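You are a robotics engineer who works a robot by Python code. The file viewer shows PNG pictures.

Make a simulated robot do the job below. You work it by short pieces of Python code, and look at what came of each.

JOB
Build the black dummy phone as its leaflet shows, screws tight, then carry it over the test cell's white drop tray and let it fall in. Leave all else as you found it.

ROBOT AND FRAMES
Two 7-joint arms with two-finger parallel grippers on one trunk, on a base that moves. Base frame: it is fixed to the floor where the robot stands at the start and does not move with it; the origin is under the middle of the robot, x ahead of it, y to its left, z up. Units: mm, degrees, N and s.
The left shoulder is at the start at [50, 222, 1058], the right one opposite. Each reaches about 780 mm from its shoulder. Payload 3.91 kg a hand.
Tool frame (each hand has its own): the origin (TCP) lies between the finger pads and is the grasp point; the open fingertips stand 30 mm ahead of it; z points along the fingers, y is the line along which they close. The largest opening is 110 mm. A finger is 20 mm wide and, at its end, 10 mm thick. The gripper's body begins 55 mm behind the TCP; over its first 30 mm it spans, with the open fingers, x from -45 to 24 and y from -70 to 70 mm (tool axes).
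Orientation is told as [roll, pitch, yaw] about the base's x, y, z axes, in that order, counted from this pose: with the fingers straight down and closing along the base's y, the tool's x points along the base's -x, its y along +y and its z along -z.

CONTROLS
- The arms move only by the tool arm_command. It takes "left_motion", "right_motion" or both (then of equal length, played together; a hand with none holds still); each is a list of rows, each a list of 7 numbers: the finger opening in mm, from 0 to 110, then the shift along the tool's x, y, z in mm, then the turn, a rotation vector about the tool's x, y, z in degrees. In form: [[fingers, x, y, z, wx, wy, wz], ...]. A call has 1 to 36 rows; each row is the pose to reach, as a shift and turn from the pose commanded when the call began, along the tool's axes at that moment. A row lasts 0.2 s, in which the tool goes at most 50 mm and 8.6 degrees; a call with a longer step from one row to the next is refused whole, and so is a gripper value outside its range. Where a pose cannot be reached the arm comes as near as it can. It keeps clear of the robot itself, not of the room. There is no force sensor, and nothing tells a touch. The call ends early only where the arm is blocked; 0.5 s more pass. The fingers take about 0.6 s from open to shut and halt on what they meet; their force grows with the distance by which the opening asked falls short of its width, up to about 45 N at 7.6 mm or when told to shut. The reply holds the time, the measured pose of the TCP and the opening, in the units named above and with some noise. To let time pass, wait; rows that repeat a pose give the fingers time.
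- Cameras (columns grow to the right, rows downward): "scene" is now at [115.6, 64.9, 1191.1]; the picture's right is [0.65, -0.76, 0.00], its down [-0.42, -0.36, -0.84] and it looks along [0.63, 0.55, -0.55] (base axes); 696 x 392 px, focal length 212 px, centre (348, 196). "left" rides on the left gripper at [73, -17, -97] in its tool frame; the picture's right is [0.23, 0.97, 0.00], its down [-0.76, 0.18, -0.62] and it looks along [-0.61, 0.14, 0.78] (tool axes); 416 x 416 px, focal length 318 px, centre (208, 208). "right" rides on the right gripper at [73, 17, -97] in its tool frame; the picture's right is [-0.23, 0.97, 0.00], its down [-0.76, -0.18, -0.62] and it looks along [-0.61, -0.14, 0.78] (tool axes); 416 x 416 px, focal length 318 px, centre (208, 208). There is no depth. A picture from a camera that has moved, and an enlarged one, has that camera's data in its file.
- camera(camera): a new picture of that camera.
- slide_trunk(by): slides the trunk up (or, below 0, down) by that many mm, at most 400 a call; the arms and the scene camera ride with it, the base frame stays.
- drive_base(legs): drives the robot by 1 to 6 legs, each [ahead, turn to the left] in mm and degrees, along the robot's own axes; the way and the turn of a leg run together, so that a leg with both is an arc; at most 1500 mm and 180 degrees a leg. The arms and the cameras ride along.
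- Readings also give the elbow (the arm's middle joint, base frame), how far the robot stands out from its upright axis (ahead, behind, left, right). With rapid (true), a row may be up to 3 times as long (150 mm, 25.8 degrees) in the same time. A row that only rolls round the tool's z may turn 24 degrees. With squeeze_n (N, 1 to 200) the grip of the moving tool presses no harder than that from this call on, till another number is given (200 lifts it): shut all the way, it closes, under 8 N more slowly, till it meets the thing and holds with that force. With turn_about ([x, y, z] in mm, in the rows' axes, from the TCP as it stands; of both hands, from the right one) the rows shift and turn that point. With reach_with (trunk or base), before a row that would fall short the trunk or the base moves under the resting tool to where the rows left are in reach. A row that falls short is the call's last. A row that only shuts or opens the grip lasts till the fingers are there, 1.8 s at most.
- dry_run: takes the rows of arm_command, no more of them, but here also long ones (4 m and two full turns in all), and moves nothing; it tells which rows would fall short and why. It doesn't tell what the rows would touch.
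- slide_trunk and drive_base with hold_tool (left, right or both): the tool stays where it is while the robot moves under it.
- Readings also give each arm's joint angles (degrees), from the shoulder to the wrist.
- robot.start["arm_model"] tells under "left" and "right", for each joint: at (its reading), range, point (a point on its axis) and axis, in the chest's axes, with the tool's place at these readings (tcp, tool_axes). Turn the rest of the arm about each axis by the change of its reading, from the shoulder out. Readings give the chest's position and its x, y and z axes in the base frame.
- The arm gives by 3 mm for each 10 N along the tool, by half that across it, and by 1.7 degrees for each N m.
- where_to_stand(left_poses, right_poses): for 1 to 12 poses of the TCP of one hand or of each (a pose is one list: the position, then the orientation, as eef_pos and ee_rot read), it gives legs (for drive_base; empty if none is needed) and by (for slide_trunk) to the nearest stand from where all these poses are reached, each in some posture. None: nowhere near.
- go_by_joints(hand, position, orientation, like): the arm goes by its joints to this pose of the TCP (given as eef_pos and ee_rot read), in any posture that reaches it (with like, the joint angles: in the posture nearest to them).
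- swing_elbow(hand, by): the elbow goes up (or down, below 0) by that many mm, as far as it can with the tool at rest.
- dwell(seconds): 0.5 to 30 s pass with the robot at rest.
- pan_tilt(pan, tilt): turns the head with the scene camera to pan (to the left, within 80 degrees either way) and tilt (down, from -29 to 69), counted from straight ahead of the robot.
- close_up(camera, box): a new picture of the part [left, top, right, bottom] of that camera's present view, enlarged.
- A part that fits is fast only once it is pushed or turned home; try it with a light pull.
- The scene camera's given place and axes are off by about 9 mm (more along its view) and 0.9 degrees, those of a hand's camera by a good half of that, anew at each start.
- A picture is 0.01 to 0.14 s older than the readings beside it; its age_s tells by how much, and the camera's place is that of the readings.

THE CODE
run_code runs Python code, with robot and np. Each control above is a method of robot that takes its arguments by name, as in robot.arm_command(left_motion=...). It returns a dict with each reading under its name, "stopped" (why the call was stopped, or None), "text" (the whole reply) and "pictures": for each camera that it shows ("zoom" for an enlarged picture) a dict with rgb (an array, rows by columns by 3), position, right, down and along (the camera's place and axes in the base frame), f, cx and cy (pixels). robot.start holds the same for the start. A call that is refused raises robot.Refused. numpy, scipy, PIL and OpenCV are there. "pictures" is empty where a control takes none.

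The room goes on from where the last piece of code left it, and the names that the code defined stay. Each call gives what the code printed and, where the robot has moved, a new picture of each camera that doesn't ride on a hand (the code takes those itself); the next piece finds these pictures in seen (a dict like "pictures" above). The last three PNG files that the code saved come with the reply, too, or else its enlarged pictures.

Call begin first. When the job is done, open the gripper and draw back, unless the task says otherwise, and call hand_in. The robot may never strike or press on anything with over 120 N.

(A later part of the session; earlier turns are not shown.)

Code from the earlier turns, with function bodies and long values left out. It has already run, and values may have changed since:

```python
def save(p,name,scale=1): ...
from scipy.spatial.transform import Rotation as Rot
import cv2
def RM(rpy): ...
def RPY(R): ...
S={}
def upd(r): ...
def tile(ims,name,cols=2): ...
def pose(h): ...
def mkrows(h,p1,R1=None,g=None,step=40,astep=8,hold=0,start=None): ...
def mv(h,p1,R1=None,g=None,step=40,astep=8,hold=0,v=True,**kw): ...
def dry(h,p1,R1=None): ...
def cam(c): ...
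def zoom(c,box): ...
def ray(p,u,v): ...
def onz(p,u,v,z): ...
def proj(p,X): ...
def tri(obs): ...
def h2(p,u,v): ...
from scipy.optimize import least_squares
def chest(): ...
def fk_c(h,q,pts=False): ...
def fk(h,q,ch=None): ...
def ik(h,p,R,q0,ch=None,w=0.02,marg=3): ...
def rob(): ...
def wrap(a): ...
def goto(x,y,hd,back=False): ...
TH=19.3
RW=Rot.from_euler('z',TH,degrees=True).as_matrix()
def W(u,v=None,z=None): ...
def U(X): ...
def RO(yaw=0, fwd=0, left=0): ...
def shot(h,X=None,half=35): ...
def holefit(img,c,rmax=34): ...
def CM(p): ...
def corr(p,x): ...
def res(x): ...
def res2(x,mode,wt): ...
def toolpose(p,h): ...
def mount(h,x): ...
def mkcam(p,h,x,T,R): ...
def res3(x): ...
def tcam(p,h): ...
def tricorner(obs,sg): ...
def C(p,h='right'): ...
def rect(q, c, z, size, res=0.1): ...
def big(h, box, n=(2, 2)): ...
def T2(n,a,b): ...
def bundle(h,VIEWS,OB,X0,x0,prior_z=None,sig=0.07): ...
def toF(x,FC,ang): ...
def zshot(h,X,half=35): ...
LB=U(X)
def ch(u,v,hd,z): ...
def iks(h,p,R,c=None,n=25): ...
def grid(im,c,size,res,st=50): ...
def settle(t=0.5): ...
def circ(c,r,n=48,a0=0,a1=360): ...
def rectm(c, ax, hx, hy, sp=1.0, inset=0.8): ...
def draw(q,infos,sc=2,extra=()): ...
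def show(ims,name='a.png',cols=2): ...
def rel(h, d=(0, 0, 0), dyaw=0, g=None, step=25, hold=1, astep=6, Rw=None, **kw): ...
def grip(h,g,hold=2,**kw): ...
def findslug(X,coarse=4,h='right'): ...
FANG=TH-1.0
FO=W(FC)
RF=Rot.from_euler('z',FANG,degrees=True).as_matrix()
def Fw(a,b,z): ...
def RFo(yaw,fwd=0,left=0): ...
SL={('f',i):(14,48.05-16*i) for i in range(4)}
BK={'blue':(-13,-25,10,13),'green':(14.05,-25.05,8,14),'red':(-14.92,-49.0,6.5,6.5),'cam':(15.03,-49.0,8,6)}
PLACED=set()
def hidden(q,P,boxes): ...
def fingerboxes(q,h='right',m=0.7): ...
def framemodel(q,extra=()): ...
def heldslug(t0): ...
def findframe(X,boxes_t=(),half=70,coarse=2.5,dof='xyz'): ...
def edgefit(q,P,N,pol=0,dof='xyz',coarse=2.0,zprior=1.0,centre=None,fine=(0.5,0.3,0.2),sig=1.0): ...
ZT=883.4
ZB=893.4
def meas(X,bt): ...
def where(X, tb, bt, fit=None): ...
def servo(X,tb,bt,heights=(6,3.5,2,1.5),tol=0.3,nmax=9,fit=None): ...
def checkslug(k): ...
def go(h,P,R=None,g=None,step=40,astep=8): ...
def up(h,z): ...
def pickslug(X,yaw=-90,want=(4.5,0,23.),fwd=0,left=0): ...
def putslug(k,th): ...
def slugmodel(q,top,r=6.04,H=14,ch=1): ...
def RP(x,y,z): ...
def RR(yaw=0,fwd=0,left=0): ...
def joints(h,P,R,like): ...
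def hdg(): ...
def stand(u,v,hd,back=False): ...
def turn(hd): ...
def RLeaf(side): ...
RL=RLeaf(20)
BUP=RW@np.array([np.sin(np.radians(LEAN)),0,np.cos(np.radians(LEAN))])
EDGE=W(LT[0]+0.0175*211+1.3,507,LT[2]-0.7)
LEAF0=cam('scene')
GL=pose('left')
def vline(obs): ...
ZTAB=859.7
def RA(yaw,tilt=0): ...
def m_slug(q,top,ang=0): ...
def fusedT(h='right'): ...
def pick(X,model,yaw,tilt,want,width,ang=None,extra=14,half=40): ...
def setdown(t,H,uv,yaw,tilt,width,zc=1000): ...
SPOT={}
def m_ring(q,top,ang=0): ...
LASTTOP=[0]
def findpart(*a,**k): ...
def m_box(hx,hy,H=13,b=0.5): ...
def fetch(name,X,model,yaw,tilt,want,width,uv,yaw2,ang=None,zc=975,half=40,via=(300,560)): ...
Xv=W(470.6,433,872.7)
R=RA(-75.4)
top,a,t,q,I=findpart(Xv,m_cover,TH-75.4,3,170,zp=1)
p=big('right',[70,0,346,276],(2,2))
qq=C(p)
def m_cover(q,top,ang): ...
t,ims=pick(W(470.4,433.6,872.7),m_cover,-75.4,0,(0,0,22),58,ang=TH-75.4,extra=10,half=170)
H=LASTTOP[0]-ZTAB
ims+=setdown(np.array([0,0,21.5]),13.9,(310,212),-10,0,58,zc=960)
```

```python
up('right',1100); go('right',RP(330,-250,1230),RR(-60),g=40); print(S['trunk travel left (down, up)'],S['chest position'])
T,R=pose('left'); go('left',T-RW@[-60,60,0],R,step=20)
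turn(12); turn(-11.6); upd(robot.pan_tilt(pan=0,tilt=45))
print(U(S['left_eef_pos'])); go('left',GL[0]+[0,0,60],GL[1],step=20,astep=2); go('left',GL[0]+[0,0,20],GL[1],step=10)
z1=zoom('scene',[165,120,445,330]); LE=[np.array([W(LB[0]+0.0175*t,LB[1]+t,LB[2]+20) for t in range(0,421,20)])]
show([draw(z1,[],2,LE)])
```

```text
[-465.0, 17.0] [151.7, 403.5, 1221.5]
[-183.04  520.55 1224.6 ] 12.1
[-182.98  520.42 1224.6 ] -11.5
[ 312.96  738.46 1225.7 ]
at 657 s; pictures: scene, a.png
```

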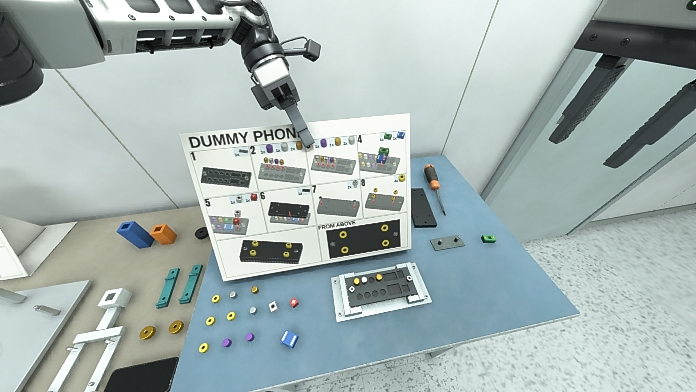

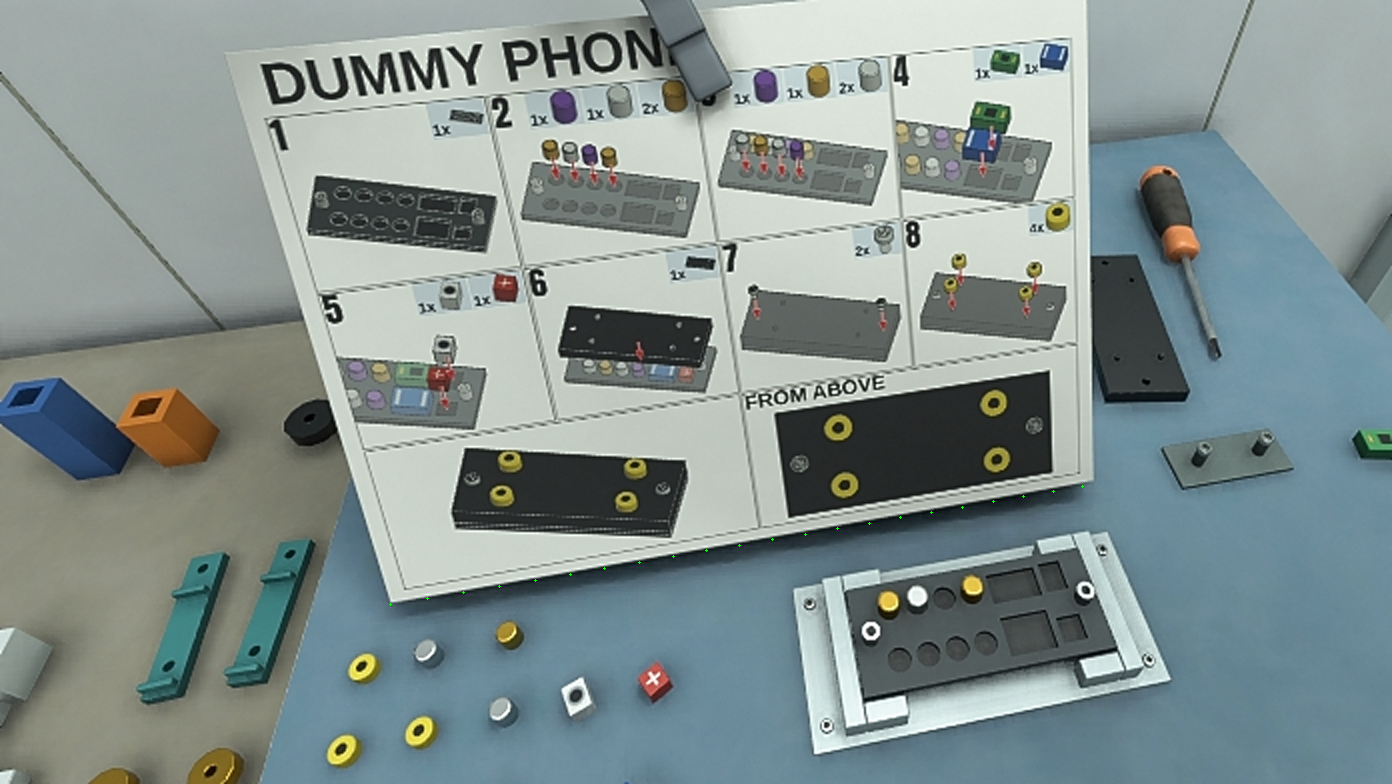

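```python
go('left',GL[0]+[0,0,5],GL[1],step=5); rel('left',GL[0]-fusedT('left')+[0,0,-0.5],step=2); settle(); print(U(fusedT('left')),U(GL[0]))
grip('left',12,3); grip('left',50,3)
go('left',EDGE+BUP*60,RL,step=15); a=cam('scene')['rgb']
go('left',RP(330,380,1250),RR(90,5),g=60); print(S['left_joint angles'])
show([LEAF0['rgb'],a])
```

```text
[ 328.93  506.43 1113.6 ] [ 328.42  505.78 1113.  ]
[155.0, 76.6, -119.3, 108.8, -67.9, 113.1, -56.6]
at 667 s; pictures: scene, a.png
```

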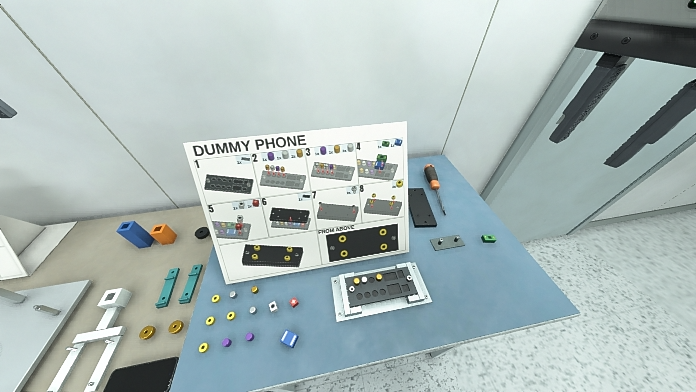

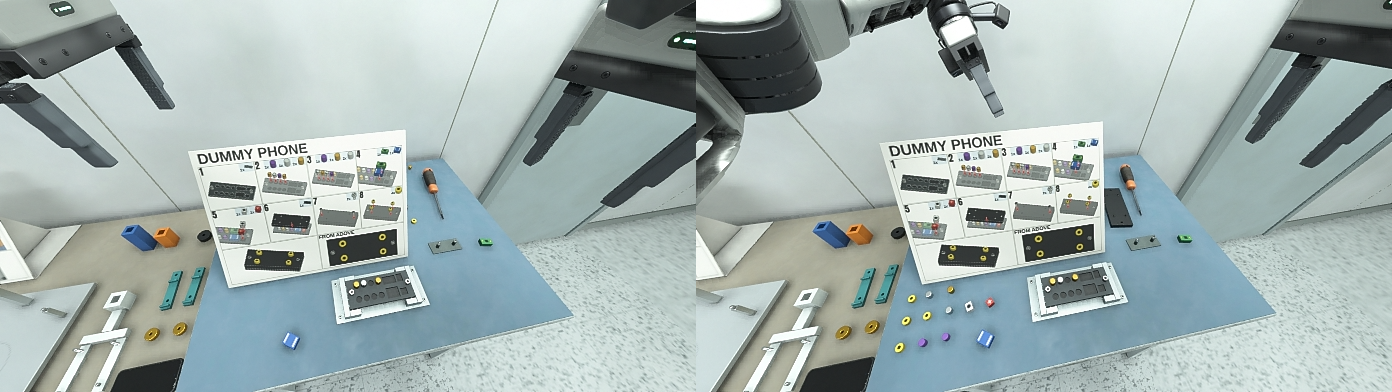

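```python
turn(4); upd(robot.pan_tilt(pan=-5,tilt=58))
go('right',W(120,330,1100),RO(-80)); go('right',W(100,500,990),RO(-80))
th,ims=pickslug(W(*SPOT['purA'],873.7),yaw=-70); ims+=putslug(('f',2),th); print(S['right_joint angles']); show(ims,cols=4)
```

```text
[-183.2  520.4 1224.1] 3.6
slug [ 75.92 653.91 873.58] tool [ 5.25  0.32 50.63] 0.027 61
slug [ 75.47 653.65 874.11] tool [ 5.26  0.96 32.83] 0.042 61
slug [ 75.18 654.51 873.73] tool [ 4.6  -0.83 23.49] 0.045 62
opening 10.2
held [ 4.39 -0.09 23.49] 0.053 29 32
  e [ 1.63  2.12 14.38] rms 0.027 102 / 102 shift [ 0.79  0.43 -0.67]
  e [0.64 0.12 6.11] rms 0.015 84 / 84 shift [ 0.76 -0.79  0.19]
  e [-0.5   0.21  4.07] rms 0.024 74 / 74 shift [ 0.67 -0.39 -0.23]
  e [ 0.46 -0.47  2.06] rms 0.02 79 / 79 shift [ 1.21 -0.8   0.  ]
in [1.08 0.04 1.52]
home [ 3.05  2.33 -0.3 ]
Traceback (most recent call last):
  File "code73", line 4, in <module>
    th,ims=pickslug(W(*SPOT['purA'],873.7),yaw=-70); ims+=putslug(('f',2),th); print(S['right_joint angles']); show(ims,cols=4)
                                                          ~~~~~~~^^^^^^^^^^^^
  File "code43", line 31, in putslug
    assert e[2]<-2.8
           ^^^^^^^^^
AssertionError
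at 695 s; pictures: scene, 1342_zoom.png, 1346_zoom.png, 1350_zoom.png
```

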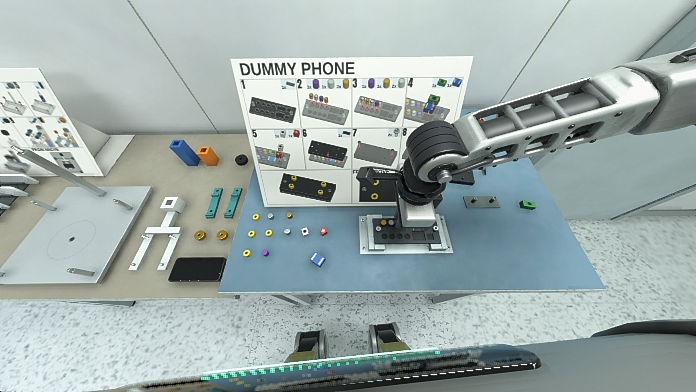

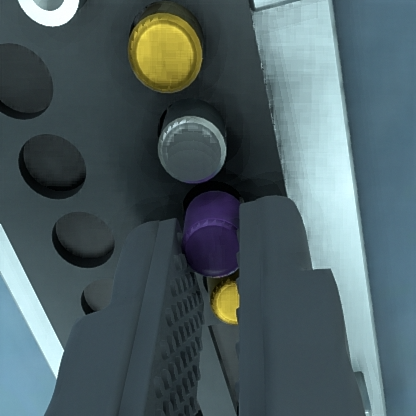

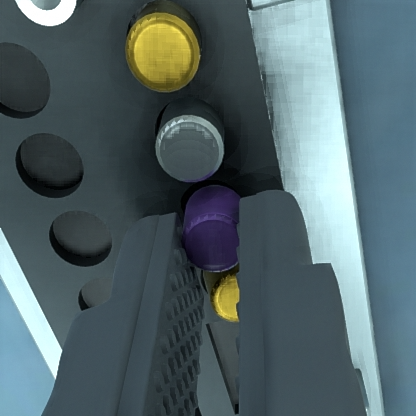

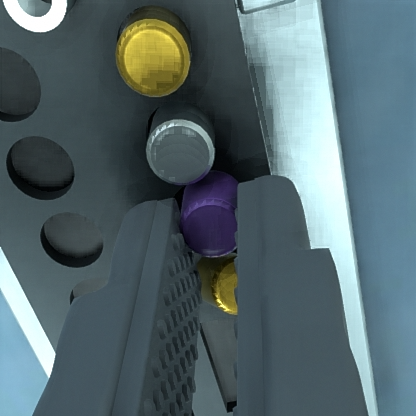

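```python
rel('right',[0,0,8],step=4); rel('right',[0,0,25],step=10); settle()
t,q,I=heldslug(th); ims=[draw(q,[I],1),zshot('right',Fw(14,10,ZT),80)['rgb']]
ims+=setdown(th,14,(75,655),-70,0,12,zc=965)
th,im2=pickslug(W(75,655,873.7),yaw=-70,want=(0.3,0,23)); show(ims+im2,cols=3)
```

```text
held [ 4.55 -0.09 23.4 ] 0.073 29 30
down [ 0.98 -0.2   0.48]
slug [ 75.16 655.24 873.55] tool [-1.1   2.44 51.45] 0.037 59
slug [ 76.42 654.77 874.3 ] tool [ 1.08 -0.33 30.84] 0.039 59
slug [ 75.98 654.47 874.31] tool [ 0.24 -0.77 23.26] 0.036 58
opening 10.2
held [-0.03  0.02 23.26] 0.04 23 25
at 717 s; pictures: scene, a.png
```

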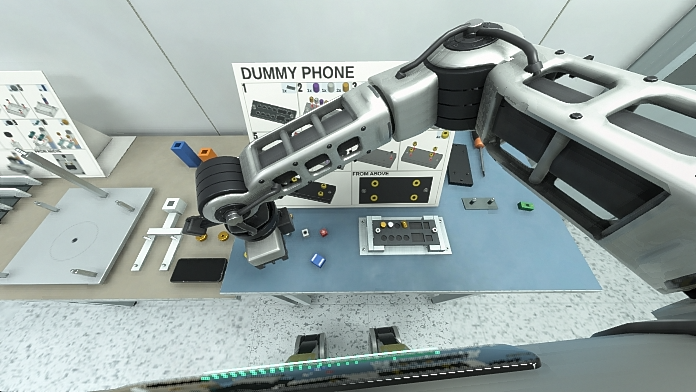

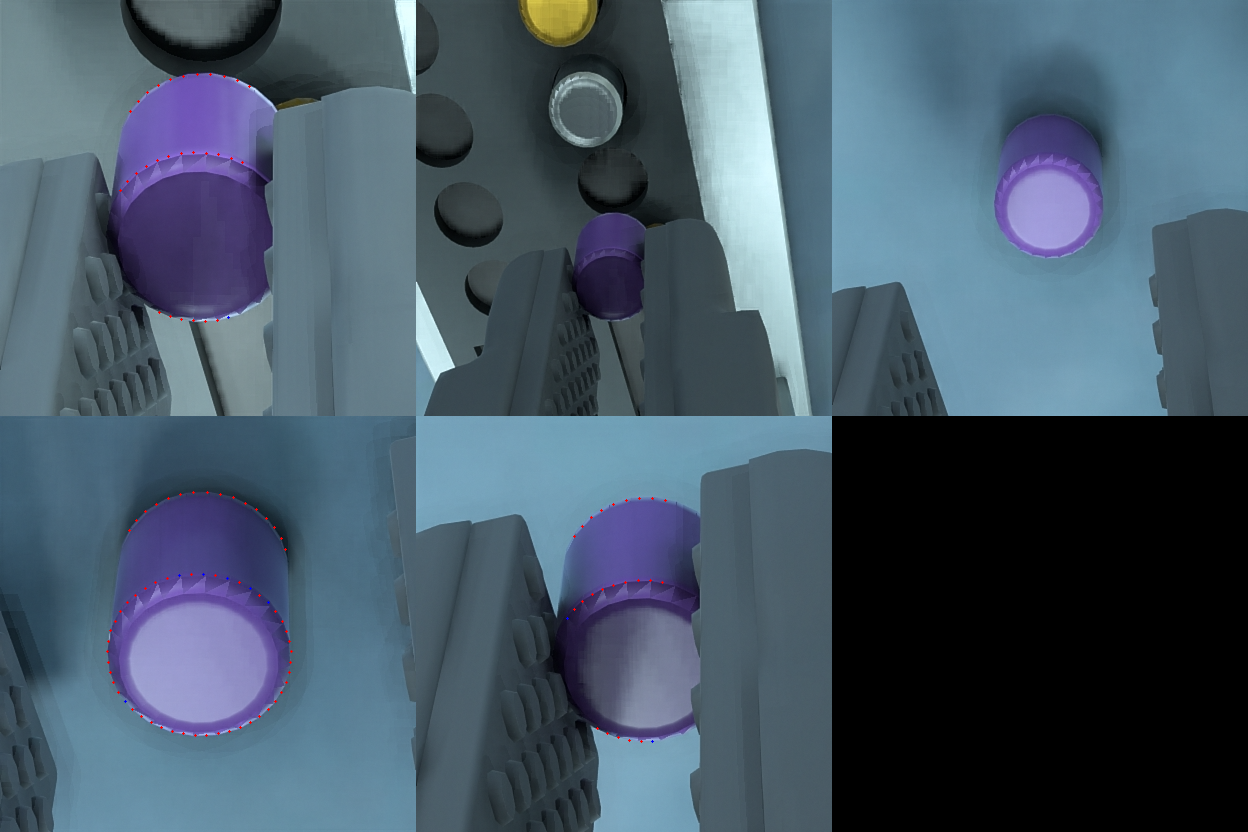

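```python
def framemodel(q,extra=()):
    Ps=[];Ns=[];pl=[]; cam_=q['position']
    def add(P,N,pol,face=None):
        k=np.ones(len(P),bool)
        if face is not None:
            d=P-cam_; d/=np.linalg.norm(d,axis=1)[:,None]; k=(d*N).sum(1)>face
        Ps.append(P[k]);Ns.append(N[k]);pl.append(np.full(k.sum(),pol))
    B=fingerboxes(q)+list(extra)
    for k,(a,b) in SL.items():
        if k in PLACED: B.append((Fw(a,b,ZT+5),RF,(7,7,5.5)))
        else: add(*circ(Fw(a,b,ZT),6.42,40),1,0.06)
    for k,(a,b,hx,hy) in BK.items():
        if k in PLACED: B.append((Fw(a,b,ZT+5),RF,(hx+1,hy+1,5.5)))
        else: add(*rectm(Fw(a,b,ZT),FANG,hx+.33,hy+.33),1,0.06)
    add(*rectm(Fw(0.04,0.35,ZT),FANG,29.05,69.8,1.5),1,-0.01)
    for b in(61.08,-61.08):
        add(*circ(Fw(0,b,ZB),4.85,32),-1); add(*circ(Fw(0,b,ZB),2.63,20),1); B.append((Fw(0,b,ZT+4.5),RF,(5.5,5.5,4.6)))
    P,N,pl=np.concatenate(Ps),np.concatenate(Ns),np.concatenate(pl); a=proj(q,P); H,Wd=q['rgb'].shape[:2]
    k=~hidden(q,P,B)&(a[:,0]>8)&(a[:,1]>8)&(a[:,0]<Wd-8)&(a[:,1]<H-8); return P[k],N[k],pl[k]
WH=[130]
def where(X,tb,bt,fit=None):
    q=C(zshot('right',X,WH[0])); ex=[(q['T']+q['R']@np.array(c,float),q['R'],hs) for c,hs in bt]
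    P,N,pl=(fit or framemodel)(q,ex); x,I=edgefit(q,P,N,pl,coarse=2.5,zprior=1.5,centre=X,fine=(0.5,0.35,0.3))
    I['x']=x
    if np.abs(x[:3]).max()>4: I['rms']=9
    return (q['T']+q['R']@tb-x[:3]-X)@RF,q,I
ims=putslug(('f',2),th); show(ims)
```

```text
e [ 0.1   0.16 14.55] rms 0.032 142 / 142 shift [-0.47 -0.86  0.11]
  e [0.53 1.32 6.56] rms 0.031 136 / 136 shift [-0.8  -1.69  0.27]
  e [-0.65 -0.19  2.24] rms 0.035 157 / 162 shift [-0.62 -1.48 -0.69]
  e [0.06 0.31 2.42] rms 0.038 130 / 130 shift [-0.4  -0.81 -0.15]
  e [0.06 0.27 1.21] rms 0.036 149 / 151 shift [-1.05 -1.08 -0.52]
in [ 0.15  0.1  -0.65]
home [ 0.69  0.2  -2.6 ]
Traceback (most recent call last):
  File "code75", line 28, in <module>
    ims=putslug(('f',2),th); show(ims)
  File "code43", line 31, in putslug
    assert e[2]<-2.8
           ^^^^^^^^^
AssertionError
at 731 s; pictures: scene, 1422_zoom.png, 1426_zoom.png, 1430_zoom.png
```

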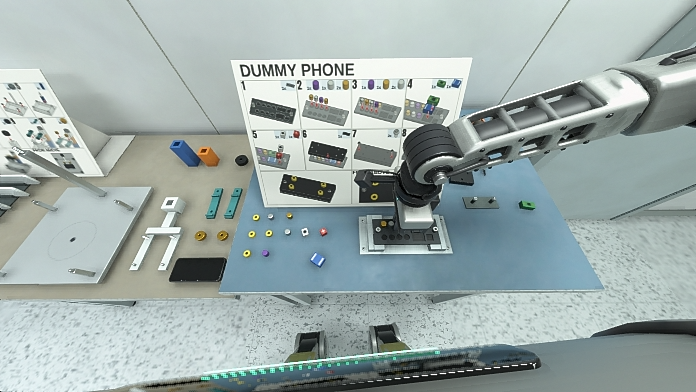

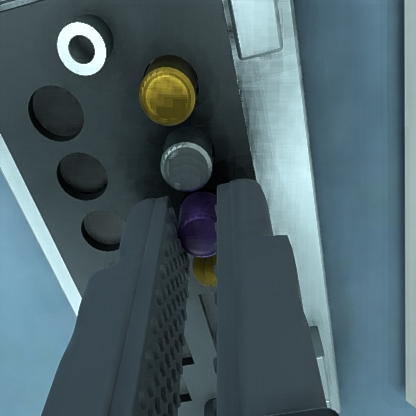

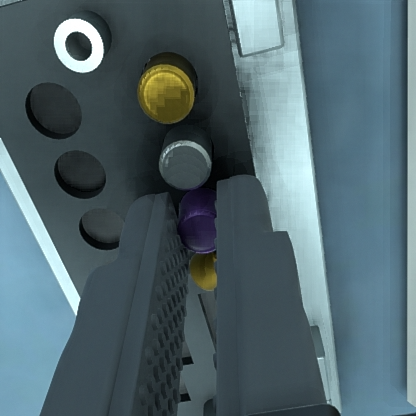

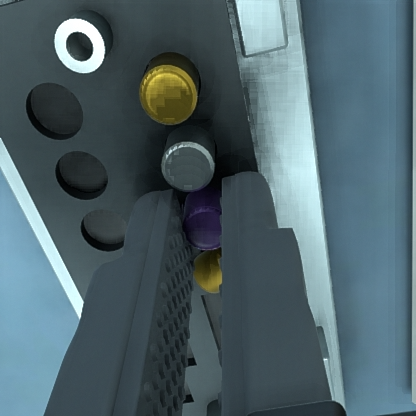

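```python
X=Fw(*SL['f',2],ZT); tb=th+[0,0,14]; bt=[(th+[0,0,7],(7,7,7.5))]
rel('right',RF@[-0.5,0,-2],step=1); settle(); e,q,I=where(X,tb,bt); print(e)
grip('right',18,3); rel('right',[0,0,25],step=10); settle(); PLACED.add(('f',2))
def survey(keys,b0=25):
    obs={k:[] for k in keys}; ims=[]; up('right',965)
    for db,z_,lf in ((15,975,-22),(0,985,28)):
        go('right',Fw(-12,b0+db,z_),RFo(-90,0,lf),g=100)
        c=proj(C(shot('right')),Fw(0,b0,ZT+5)); c=np.clip(c,90,326); q=C(big('right',[c[0]-90,c[1]-90,c[0]+90,c[1]+90],(2,2)))
        P,N,pl=framemodel(q); x,I=edgefit(q,P,N,pl,dof='xyzw',coarse=2.5,zprior=1,centre=Fw(0,b0,ZT),fine=(0.5,0.3,0.25)); print('frame',x,I['rms'],I['n']); Is=[I]
        q['position']=q['position']-x[:3]
        for k in keys:
            if k in SL: top=Fw(*SL[k],ZT+10); P,N=circ(top-[0,0,1],6.02,48)
            else: top=Fw(*BK[k][:2],ZT+9); P,N=m_box(*BK[k][2:])(q,top,FANG); kk=P[:,2]>ZT+5; P,N=P[kk],N[kk]
            x2,I2=edgefit(q,P,N,dof='xy',coarse=1.5); obs[k].append((q,*proj(q,top+x2[:3]))); Is.append(I2)
        ims.append(draw(q,Is,1))
    for k in keys:
        Xs,e=tri(obs[k]); print(k,(Xs-FO)@RF-[*(SL[k] if k in SL else BK[k][:2]),ZT],e)
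    go('right',Fw(-12,b0,985),RFo(-90),g=30); show(ims)
survey([('f',i) for i in range(4)])
```

```text
[ 0.67  0.18 -3.61]
frame [-0.19 -1.26 -0.52  0.1 ] 0.037 413
frame [-0.78 -1.   -0.5   0.05] 0.039 307
('f', 0) [-0.05  0.1   9.93] [0.03, 0.03]
('f', 1) [-0.13  0.05  9.88] [0.02, 0.02]
('f', 2) [0.25 0.26 9.87] [0.0, 0.0]
('f', 3) [-1.04  0.48  7.73] [0.01, 0.01]
at 742 s; pictures: scene, a.png
```

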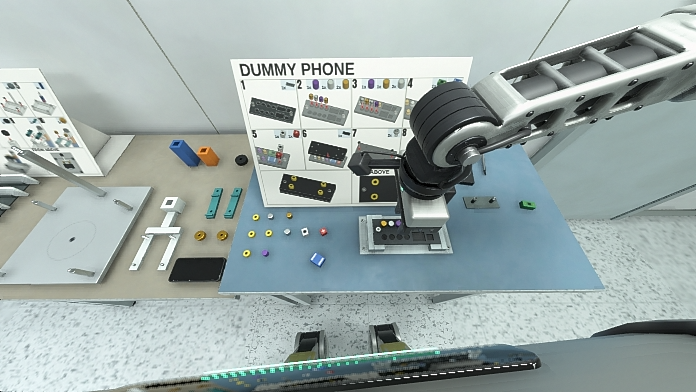

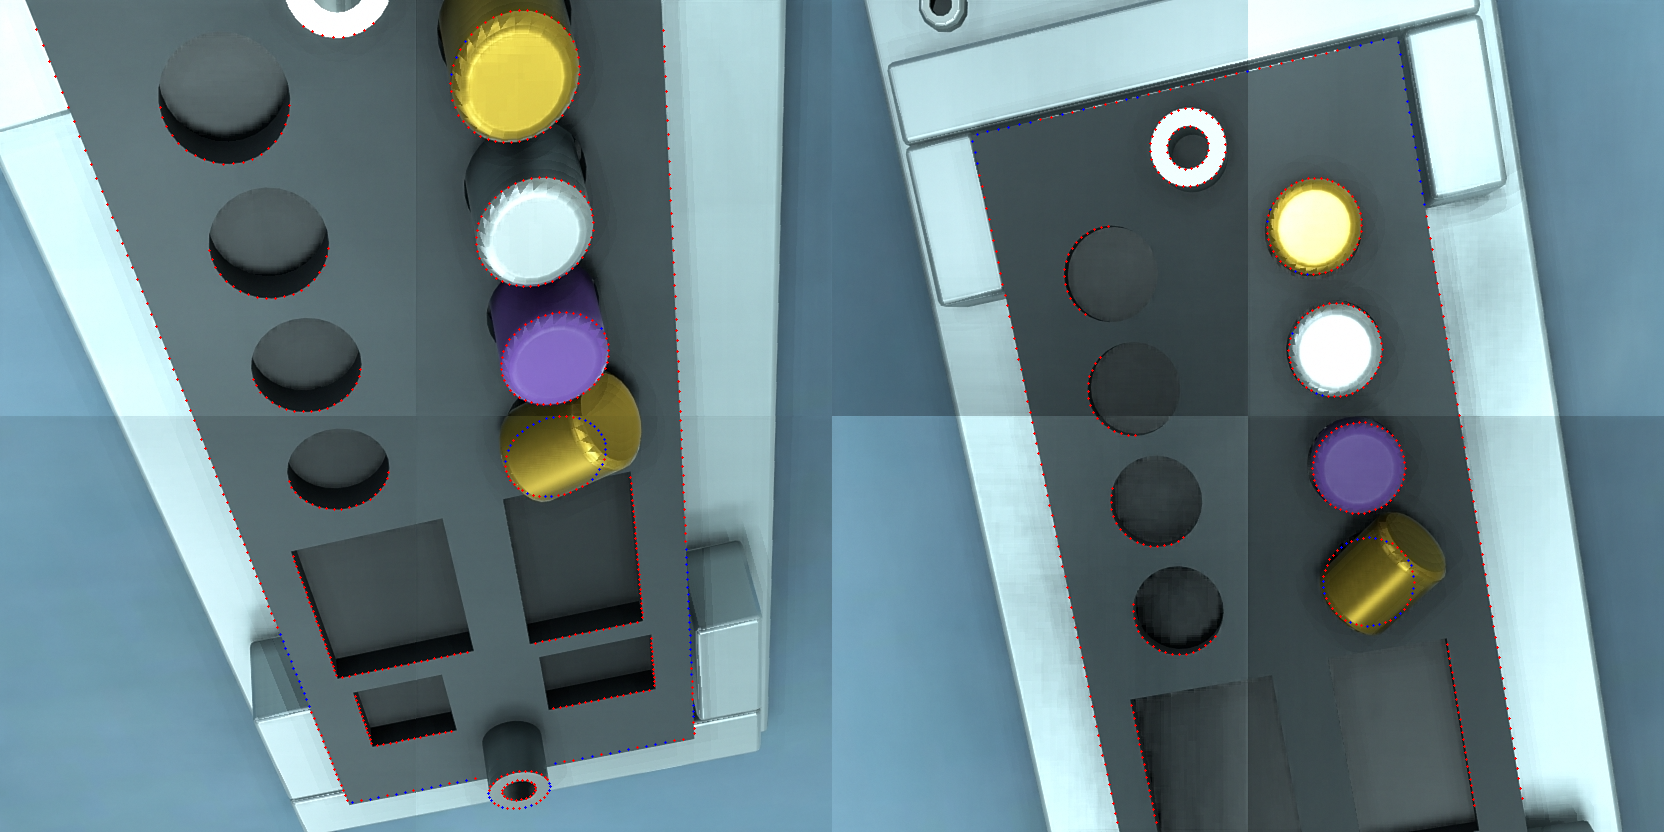

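```python
TV=[]
for P_,o in ((Fw(10,5,965),RFo(-90,0,25)),(Fw(10,5,955),RFo(-10,0,0)),(Fw(14,5,960),RFo(-180,5,0))):
    go('right',P_,o,g=70); q=C(zshot('right',Fw(14,5,ZT+5),90)); P,N,pl=framemodel(q); x,I=edgefit(q,P,N,pl,coarse=2.5,zprior=1,centre=Fw(14,0,ZT),fine=(0.5,0.3,0.25)); print(x,I['rms'],I['n'])
    q=C(zshot('right',Fw(16,2,ZT+5),35)); q['position']=q['position']-x[:3]; TV.append(q)
show([cv2.resize(q['rgb'],None,fx=1.5,fy=1.5,interpolation=cv2.INTER_CUBIC) for q in TV],cols=3)
```

```text
[-0.26 -1.23 -1.08  0.  ] 0.051 292
[-1.06 -1.74  0.57  0.  ] 0.081 206
[-0.75 -0.7  -1.25  0.  ] 0.028 205
at 752 s; pictures: scene, a.png
```

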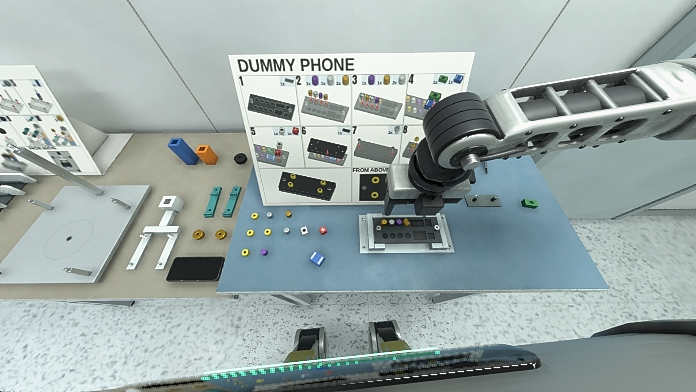

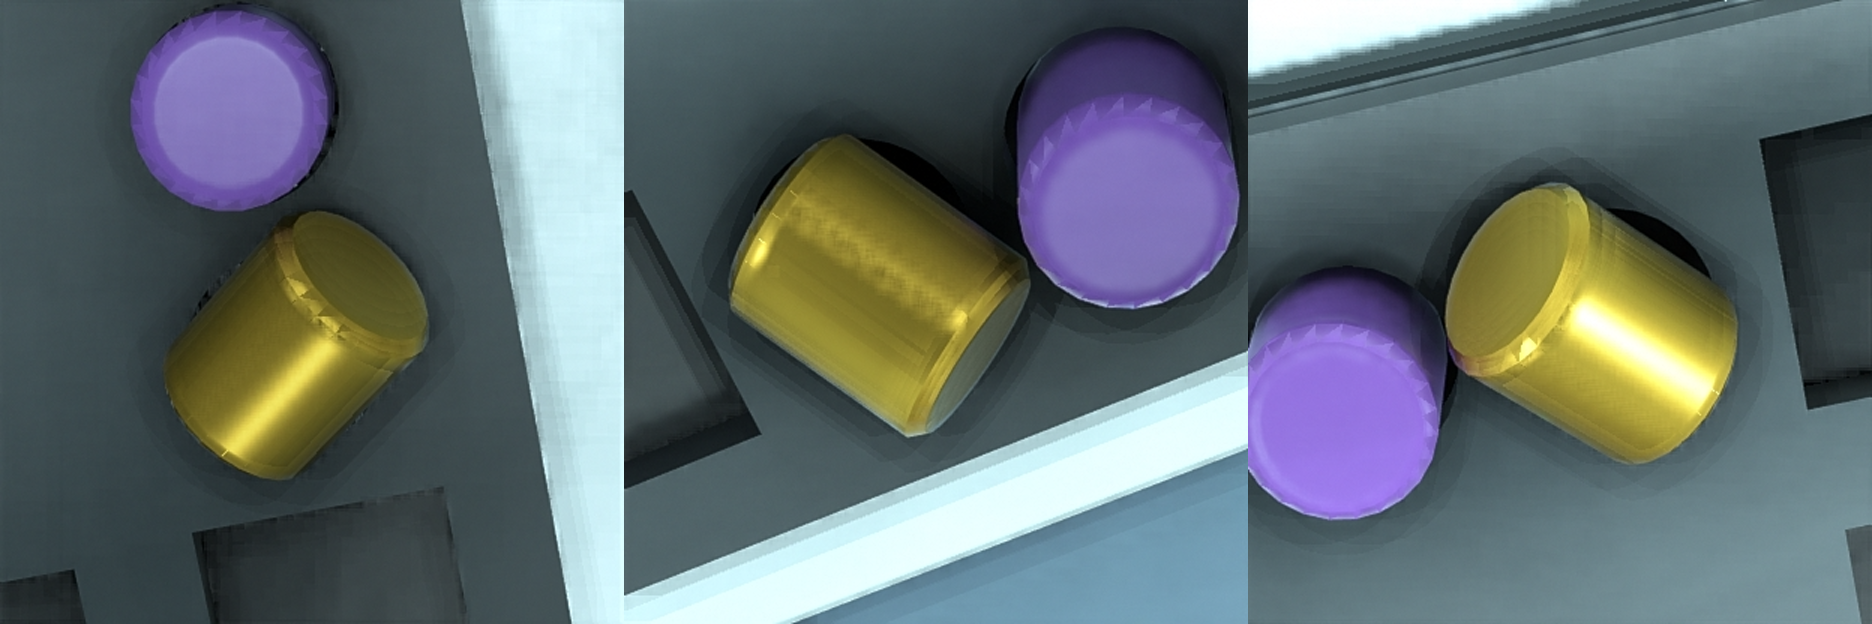

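```python
def cylpts(c,ax,r=6,H=14,ch=1,n=60):
    ax=ax/np.linalg.norm(ax); e1=np.cross(ax,[0.1,0.2,1.]); e1/=np.linalg.norm(e1); e2=np.cross(ax,e1); a=np.linspace(0,2*np.pi,n,endpoint=False); cs=np.outer(np.cos(a),e1)+np.outer(np.sin(a),e2)
    return np.concatenate([c+ax*z+cs*rr for z,rr in((H/2,r-ch),(H/2-ch,r),(-H/2+ch,r),(-H/2,r-ch))])
dirs=np.stack([np.cos(np.linspace(0,2*np.pi,36,endpoint=False)),np.sin(np.linspace(0,2*np.pi,36,endpoint=False))],1)
SUP=[]
for q in TV:
    im=q['rgb'].astype(int); m=((im[...,0]-im[...,2]>22)&(im[...,1]-im[...,2]>15)).astype(np.uint8); m=cv2.morphologyEx(m,cv2.MORPH_OPEN,np.ones((3,3)))
    n_,lab,st,_=cv2.connectedComponentsWithStats(m); k=1+np.argmax(st[1:,4]); ys,xs=np.nonzero(lab==k); SUP.append(((np.stack([xs,ys],1)+.5)@dirs.T).max(0)+0.8)
def axis(t,a): t,a=np.radians([t,a]); return RF@np.array([np.sin(t)*np.cos(a),np.sin(t)*np.sin(a),np.cos(t)])
def f(x): 
    P=cylpts(Fw(*x[:3]),axis(*x[3:])); return np.concatenate([(proj(q,P)@dirs.T).max(0)-s_ for q,s_ in zip(TV,SUP)])
s=least_squares(f,[16,1,888,60,40],loss='soft_l1'); print(s.x,np.std(s.fun)); GC=Fw(*s.x[:3]); GA=axis(*s.x[3:]); GT,GZ=s.x[3:]
print('lowest',cylpts(GC,GA)[:,2].min(),'highest',cylpts(GC,GA)[:,2].max())
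def boxdist(P,T,R,lo,hi):
    L=(P-T)@R; return np.linalg.norm(np.maximum(np.maximum(lo-L,L-hi),0),axis=1).min()
def solid(k): return np.concatenate([cylpts(Fw(*SL[k],ZT+3),np.array([0,0,1.]),6,14-2*i,1 if i==0 else 0) for i in range(7)])
PUR=solid(('f',2)); res_=[]
for dyaw in(0,-10,-20):
 for tilt in range(-45,50,15):
  for flip in (0,):
    R=Rot.from_euler('z',FANG-TH+GZ+dyaw,degrees=True).as_matrix()@RO(0,tilt)
    for x in(-8,-6,-4,0,4,6):
      for z in(26,28,29):
        T=GC-R@[x,0,z]; d=min(boxdist(PUR,T,R,np.array([-10,o_,-30]),np.array([10,o_+10,30])) for o_ in(7,-17)); low=min((T+R@[xx,0,30])[2] for xx in(-10,10))-ZT
        res_.append((round(d,1),round(low,1),dyaw,tilt,x,z))
print(sorted([r for r in res_ if r[1]>0.5],reverse=True)[:20])
```

```text
[ 15.01   0.89 887.59  67.19  37.83] 2.074497940295022
lowest 879.733036322376 highest 895.4407288127619
[(np.float64(0.5), np.float64(3.2), 0, 0, -8, 29), (np.float64(0.5), np.float64(2.2), 0, 0, -8, 28), (np.float64(0.0), np.float64(3.2), 0, 0, 6, 29), (np.float64(0.0), np.float64(3.2), 0, 0, 4, 29), (np.float64(0.0), np.float64(3.2), 0, 0, 0, 29), (np.float64(0.0), np.float64(3.2), 0, 0, -4, 29), (np.float64(0.0), np.float64(3.2), 0, 0, -6, 29), (np.float64(0.0), np.float64(3.2), -10, 0, 6, 29), (np.float64(0.0), np.float64(3.2), -10, 0, 4, 29), (np.float64(0.0), np.float64(3.2), -10, 0, 0, 29), (np.float64(0.0), np.float64(3.2), -10, 0, -4, 29), (np.float64(0.0), np.float64(3.2), -10, 0, -6, 29), (np.float64(0.0), np.float64(3.2), -10, 0, -8, 29), (np.float64(0.0), np.float64(3.2), -20, 0, 6, 29), (np.float64(0.0), np.float64(3.2), -20, 0, 4, 29), (np.float64(0.0), np.float64(3.2), -20, 0, 0, 29), (np.float64(0.0), np.float64(3.2), -20, 0, -4, 29), (np.float64(0.0), np.float64(3.2), -20, 0, -6, 29), (np.float64(0.0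), np.float64(3.2), -20, 0, -8, 29), (np.float64(0.0), np.float64(2.7), 0, -15, -8, 29)]
at 752 s; pictures: none, as the robot has not moved
```

```python
R=Rot.from_euler('z',FANG-TH+GZ,degrees=True).as_matrix()@RO(0,0); tb=np.array([-8.7,0,27.3])
go('right',Fw(10,5,965),RFo(-60),g=17); go('right',GC+[0,0,30]-R@tb,R); print(S['right_joint angles'])
e,q,I=servo(GC,tb,[],heights=(14,11),tol=0.55,nmax=6); ims=[draw(q,[I],1.5)]
e,q,I=servo(GC,tb,[],heights=(5,0.3),tol=0.7,nmax=4); ims.append(draw(q,[I],1.5)); ims.append(cv2.resize(zshot('right',GC,45)['rgb'],None,fx=1.5,fy=1.5)); show(ims,cols=3)
```

```text
[93.4, 45.2, -117.0, 132.5, -105.3, 70.2, -123.9]
  e [ 0.57  0.97 31.79] rms 0.059 356 / 356 shift [-0.66 -0.59 -0.03]
  e [-0.22 -0.65 13.64] rms 0.055 265 / 265 shift [-0.98 -0.67  0.74]
  e [-0.24  0.43 10.71] rms 0.057 248 / 248 shift [-0.85 -0.84  0.11]
  e [-0.24  0.43 10.71] rms 0.056 248 / 248 shift [-0.85 -0.84  0.11]
  e [0.38 0.44 6.07] rms 0.062 217 / 220 shift [-0.75 -1.57 -0.3 ]
  e [ 0.49 -1.07 -0.3 ] rms 0.049 191 / 196 shift [-0.98 -1.27 -0.12]
  e [-0.55 -0.   -0.28] rms 0.053 187 / 191 shift [-0.95 -1.22  0.12]
at 765 s; pictures: scene, a.png
```

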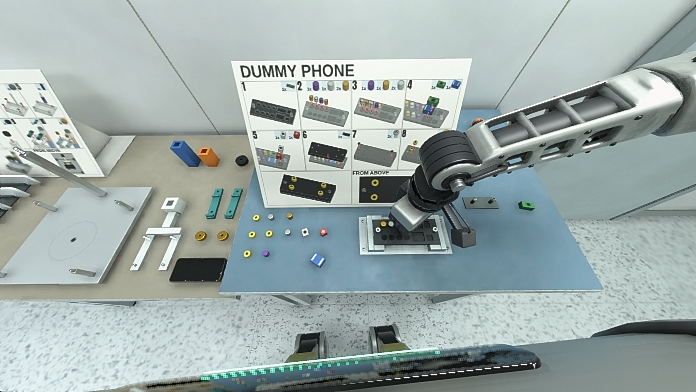

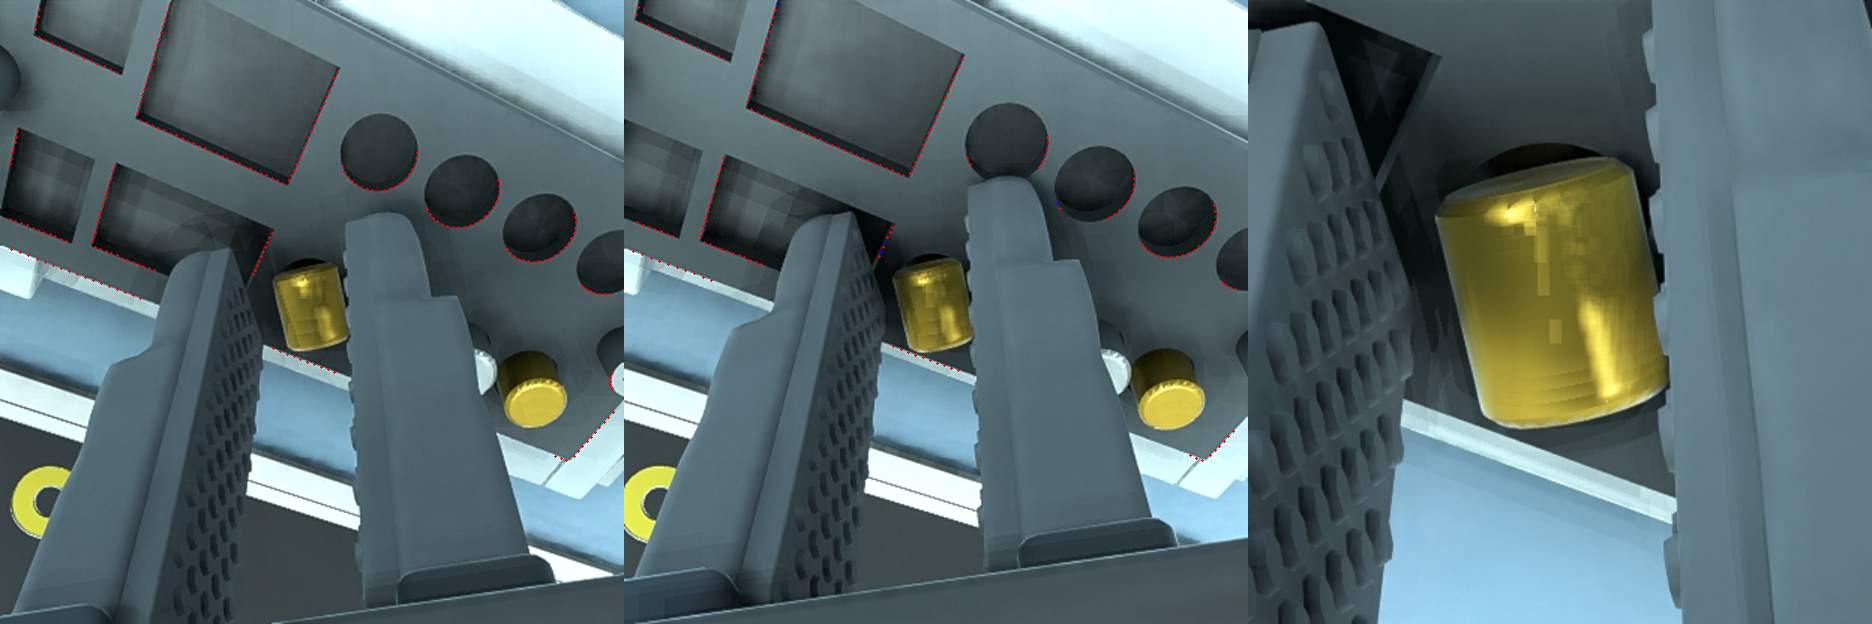

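```python
print(grip('right',0,4,squeeze_n=20)); rel('right',RF@[0,-0.5,8],step=3); rel('right',[0,0,30],step=10); settle(); PLACED.discard(('f',3))
T,R=pose('right'); q=C(zshot('right',T+R@tb,40)); ax_t=R.T@GA; print(S['right_opening'],ax_t)
show([draw(q,[],1.5,[cylpts(q['T']+q['R']@tb,q['R']@ax_t,n=24)]),cv2.resize(shot('right')['rgb'],None,fx=1.5,fy=1.5)])
```

```text
10.9
10.9 [-0.92  0.   -0.38]
at 770 s; pictures: scene, a.png
```

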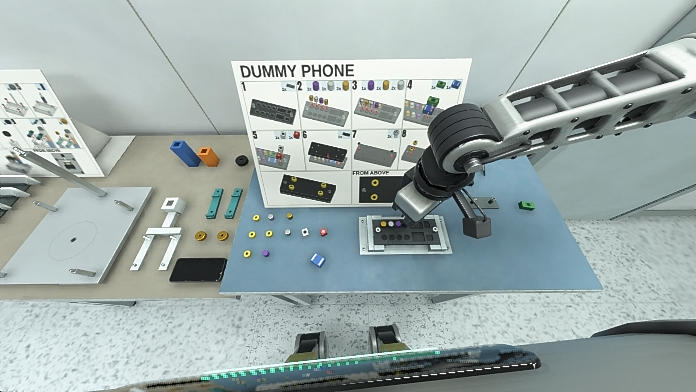

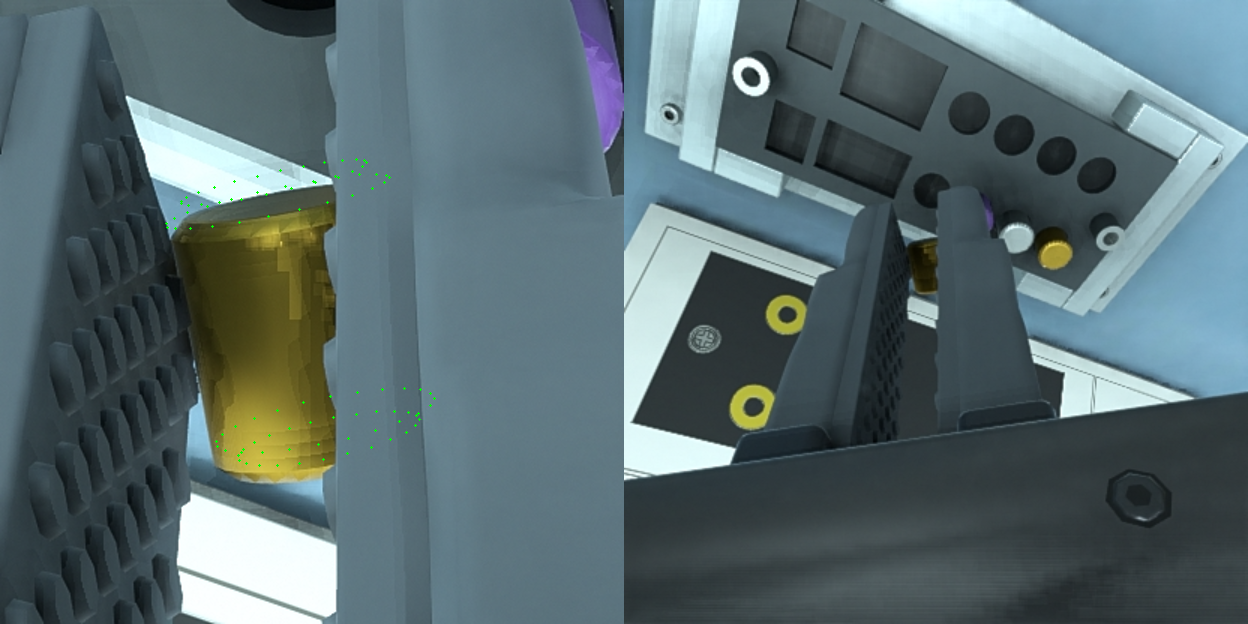

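```python
tb=np.array([-9.7,0,27.3]); up('right',975); go('right',W(105,160,975),RA(-40,-10))
R=RA(-90,-22.6); X=W(105,150,ZTAB+6); P=X-R@tb
go('right',P+[0,0,50],R); go('right',P+[0,0,12],R,step=20)
rel('right',P-fusedT()+[0,0,3],step=5); settle(); rel('right',[0,0,(P-fusedT())[2]-0.8],step=2); settle(); print(fusedT()-P)
grip('right',15,4); settle(); a=zshot('right',X,60)['rgb']; grip('right',30,3); settle(1); b=zshot('right',X,60)['rgb']
rel('right',[0,0,30],step=10); settle(1); LV=[C(zshot('right',X,50))]
go('right',X+[0,0,35]-RA(-90,32)@[1.5,0,29.5],RA(-90,32)); LV.append(C(zshot('right',X,50))); print(S['right_joint angles'])
show([a,b]+[q['rgb'] for q in LV],cols=4)
```

```text
[0.84 0.76 0.16]
[82.6, 74.3, -117.2, 133.5, -127.8, 97.4, -19.6]
at 788 s; pictures: scene, a.png
```

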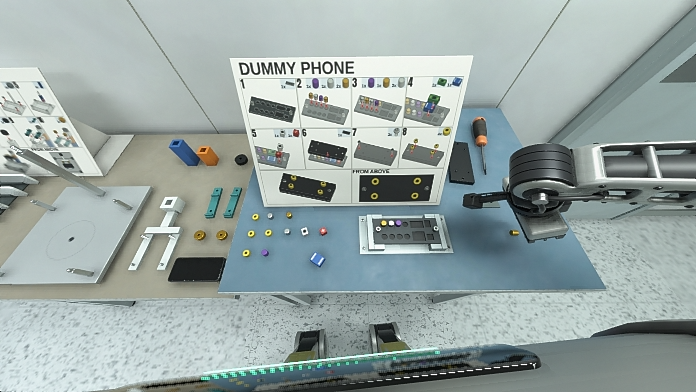

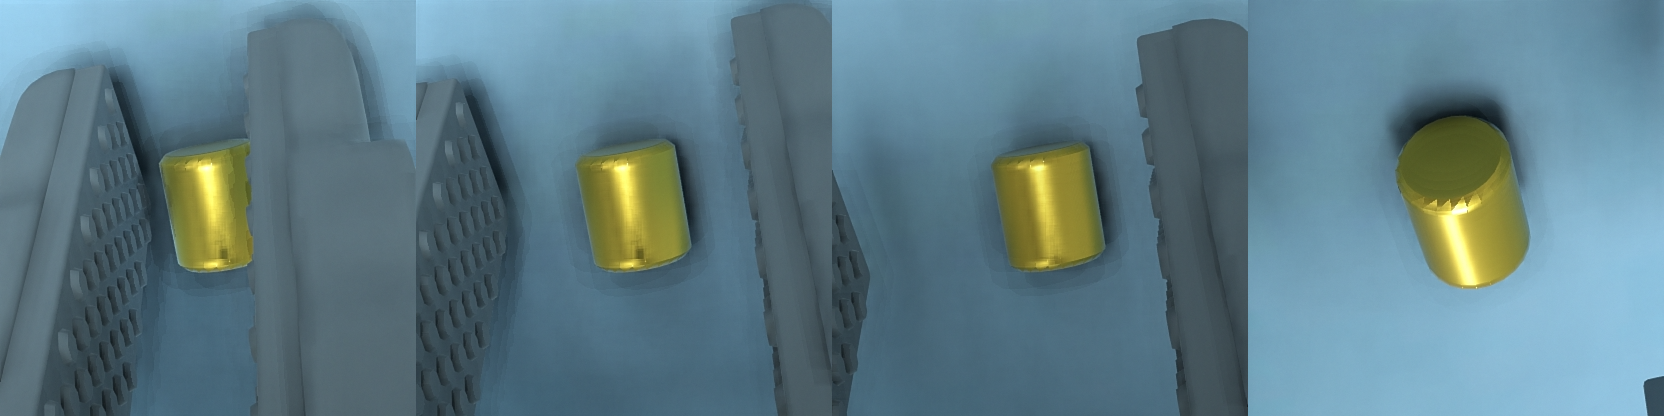

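```python
def supp(q):
    im=q['rgb'].astype(int); m=((im[...,0]-im[...,2]>22)&(im[...,1]-im[...,2]>15)).astype(np.uint8); m=cv2.morphologyEx(m,cv2.MORPH_OPEN,np.ones((3,3)))
    n_,lab,st,_=cv2.connectedComponentsWithStats(m); k=1+np.argmax(st[1:,4]); ys,xs=np.nonzero(lab==k); return ((np.stack([xs,ys],1)+.5)@dirs.T).max(0)+0.6
def lying(X):
    q=C(zshot('right',X,45)); s_=supp(q)
    def f(x): return np.r_[(proj(q,cylpts(x[:3],axis(90,x[3])))@dirs.T).max(0)-s_,(x[2]-ZTAB-6)/0.1]
    s=least_squares(f,[*X,91],loss='soft_l1'); print(U(s.x[:3]),s.x[3],np.std(s.fun).round(2),q['R'].T@(s.x[:3]-q['T'])); return s.x[:3],s.x[3],q
want=np.array([-1.7,0,29.4]); R=RA(-90,-34)
go('right',X+[0,0,40]-RA(-90,0)@want,RA(-90,0)); go('right',X+[0,0,25]-R@want,R)
X,a,q=lying(X); rel('right',q['R']@(q['R'].T@(X-q['T'])-want)+[0,0,6],dyaw=a-91,step=8); settle()
X,a,q=lying(X); rel('right',q['R']@(q['R'].T@(X-q['T'])-want),step=3); settle()
X,a,q=lying(X); tb=q['R'].T@(X-q['T']); tb[1]=0; ims=[q['rgb']]
print(grip('right',0,4,squeeze_n=30)); rel('right',[0,0,40],step=10); settle()
T,R=pose('right'); ims.append(zshot('right',T+R@tb,45)['rgb'])
R=RA(-90,40); X=W(105,125,ZTAB+8.2); P=X-R@tb
go('right',P+[0,0,45],R); T,R_=pose('right'); ims.append(zshot('right',T+R_@tb,45)['rgb']); ims.append(cam('right')['rgb']); print(S['right_joint angles'],S['right_opening'])
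show(ims,cols=4)
```

```text
[106.5  149.96 862.9 ] 89.37878393488077 4.76 [-18.21   0.35  54.56]
[105.93 150.33 862.  ] 88.97437998095549 6.19 [-4.88  0.27 34.48]
[105.68 149.64 862.05] 88.88844519855012 6.1 [-3.17 -0.96 32.24]
10.4
[73.3, 73.5, -108.1, 132.9, -131.9, 107.1, -20.5] 10.4
at 803 s; pictures: scene, a.png
```

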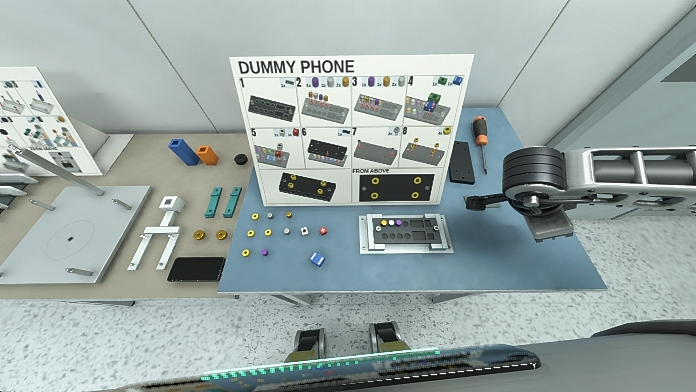

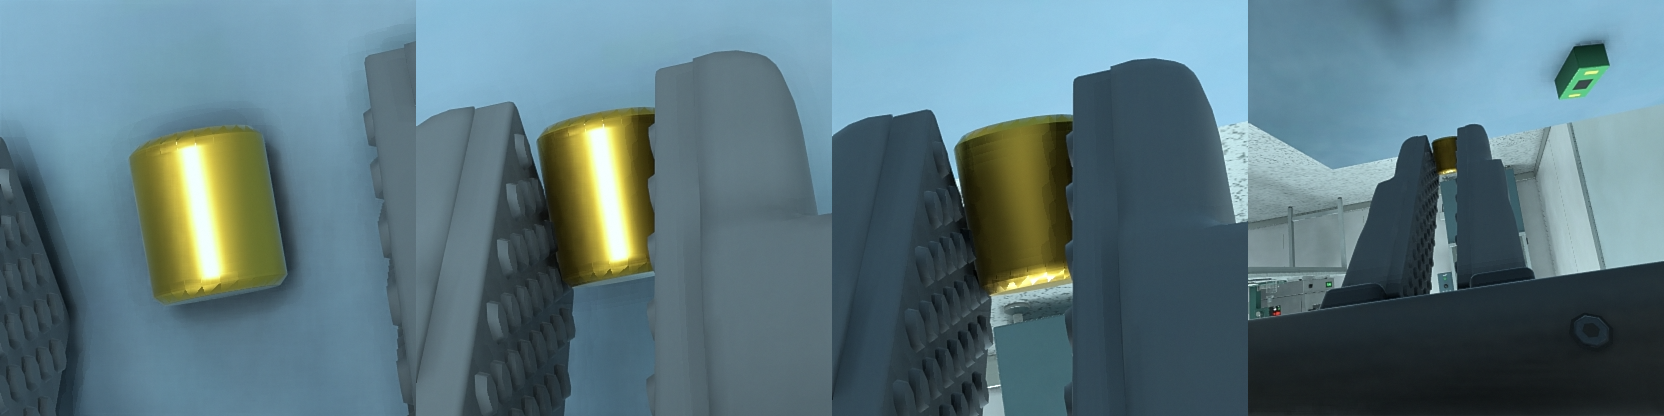

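```python
tb=np.array([-1.3,0,28.6]); R=RA(-90,42); X=W(105,125,ZTAB+8.5); P=X-R@tb
go('right',P+[0,0,12],R,step=15); T,R_=pose('right'); ims=[zshot('right',T+R_@tb,45)['rgb']]
rel('right',P-fusedT()+[0,0,3],step=5); settle(); rel('right',[0,0,(P-fusedT())[2]-0.5],step=2); settle(); print(fusedT()-P); ims.append(zshot('right',X,45)['rgb'])
grip('right',14,4); settle(1); ims.append(zshot('right',X,45)['rgb']); grip('right',26,3); settle(1)
rel('right',RW@[0,10,30],step=10); settle(); ims.append(zshot('right',X,45)['rgb']); show(ims,cols=4)
```

```text
[ 0.6  -1.21  0.46]
at 814 s; pictures: scene, a.png
```

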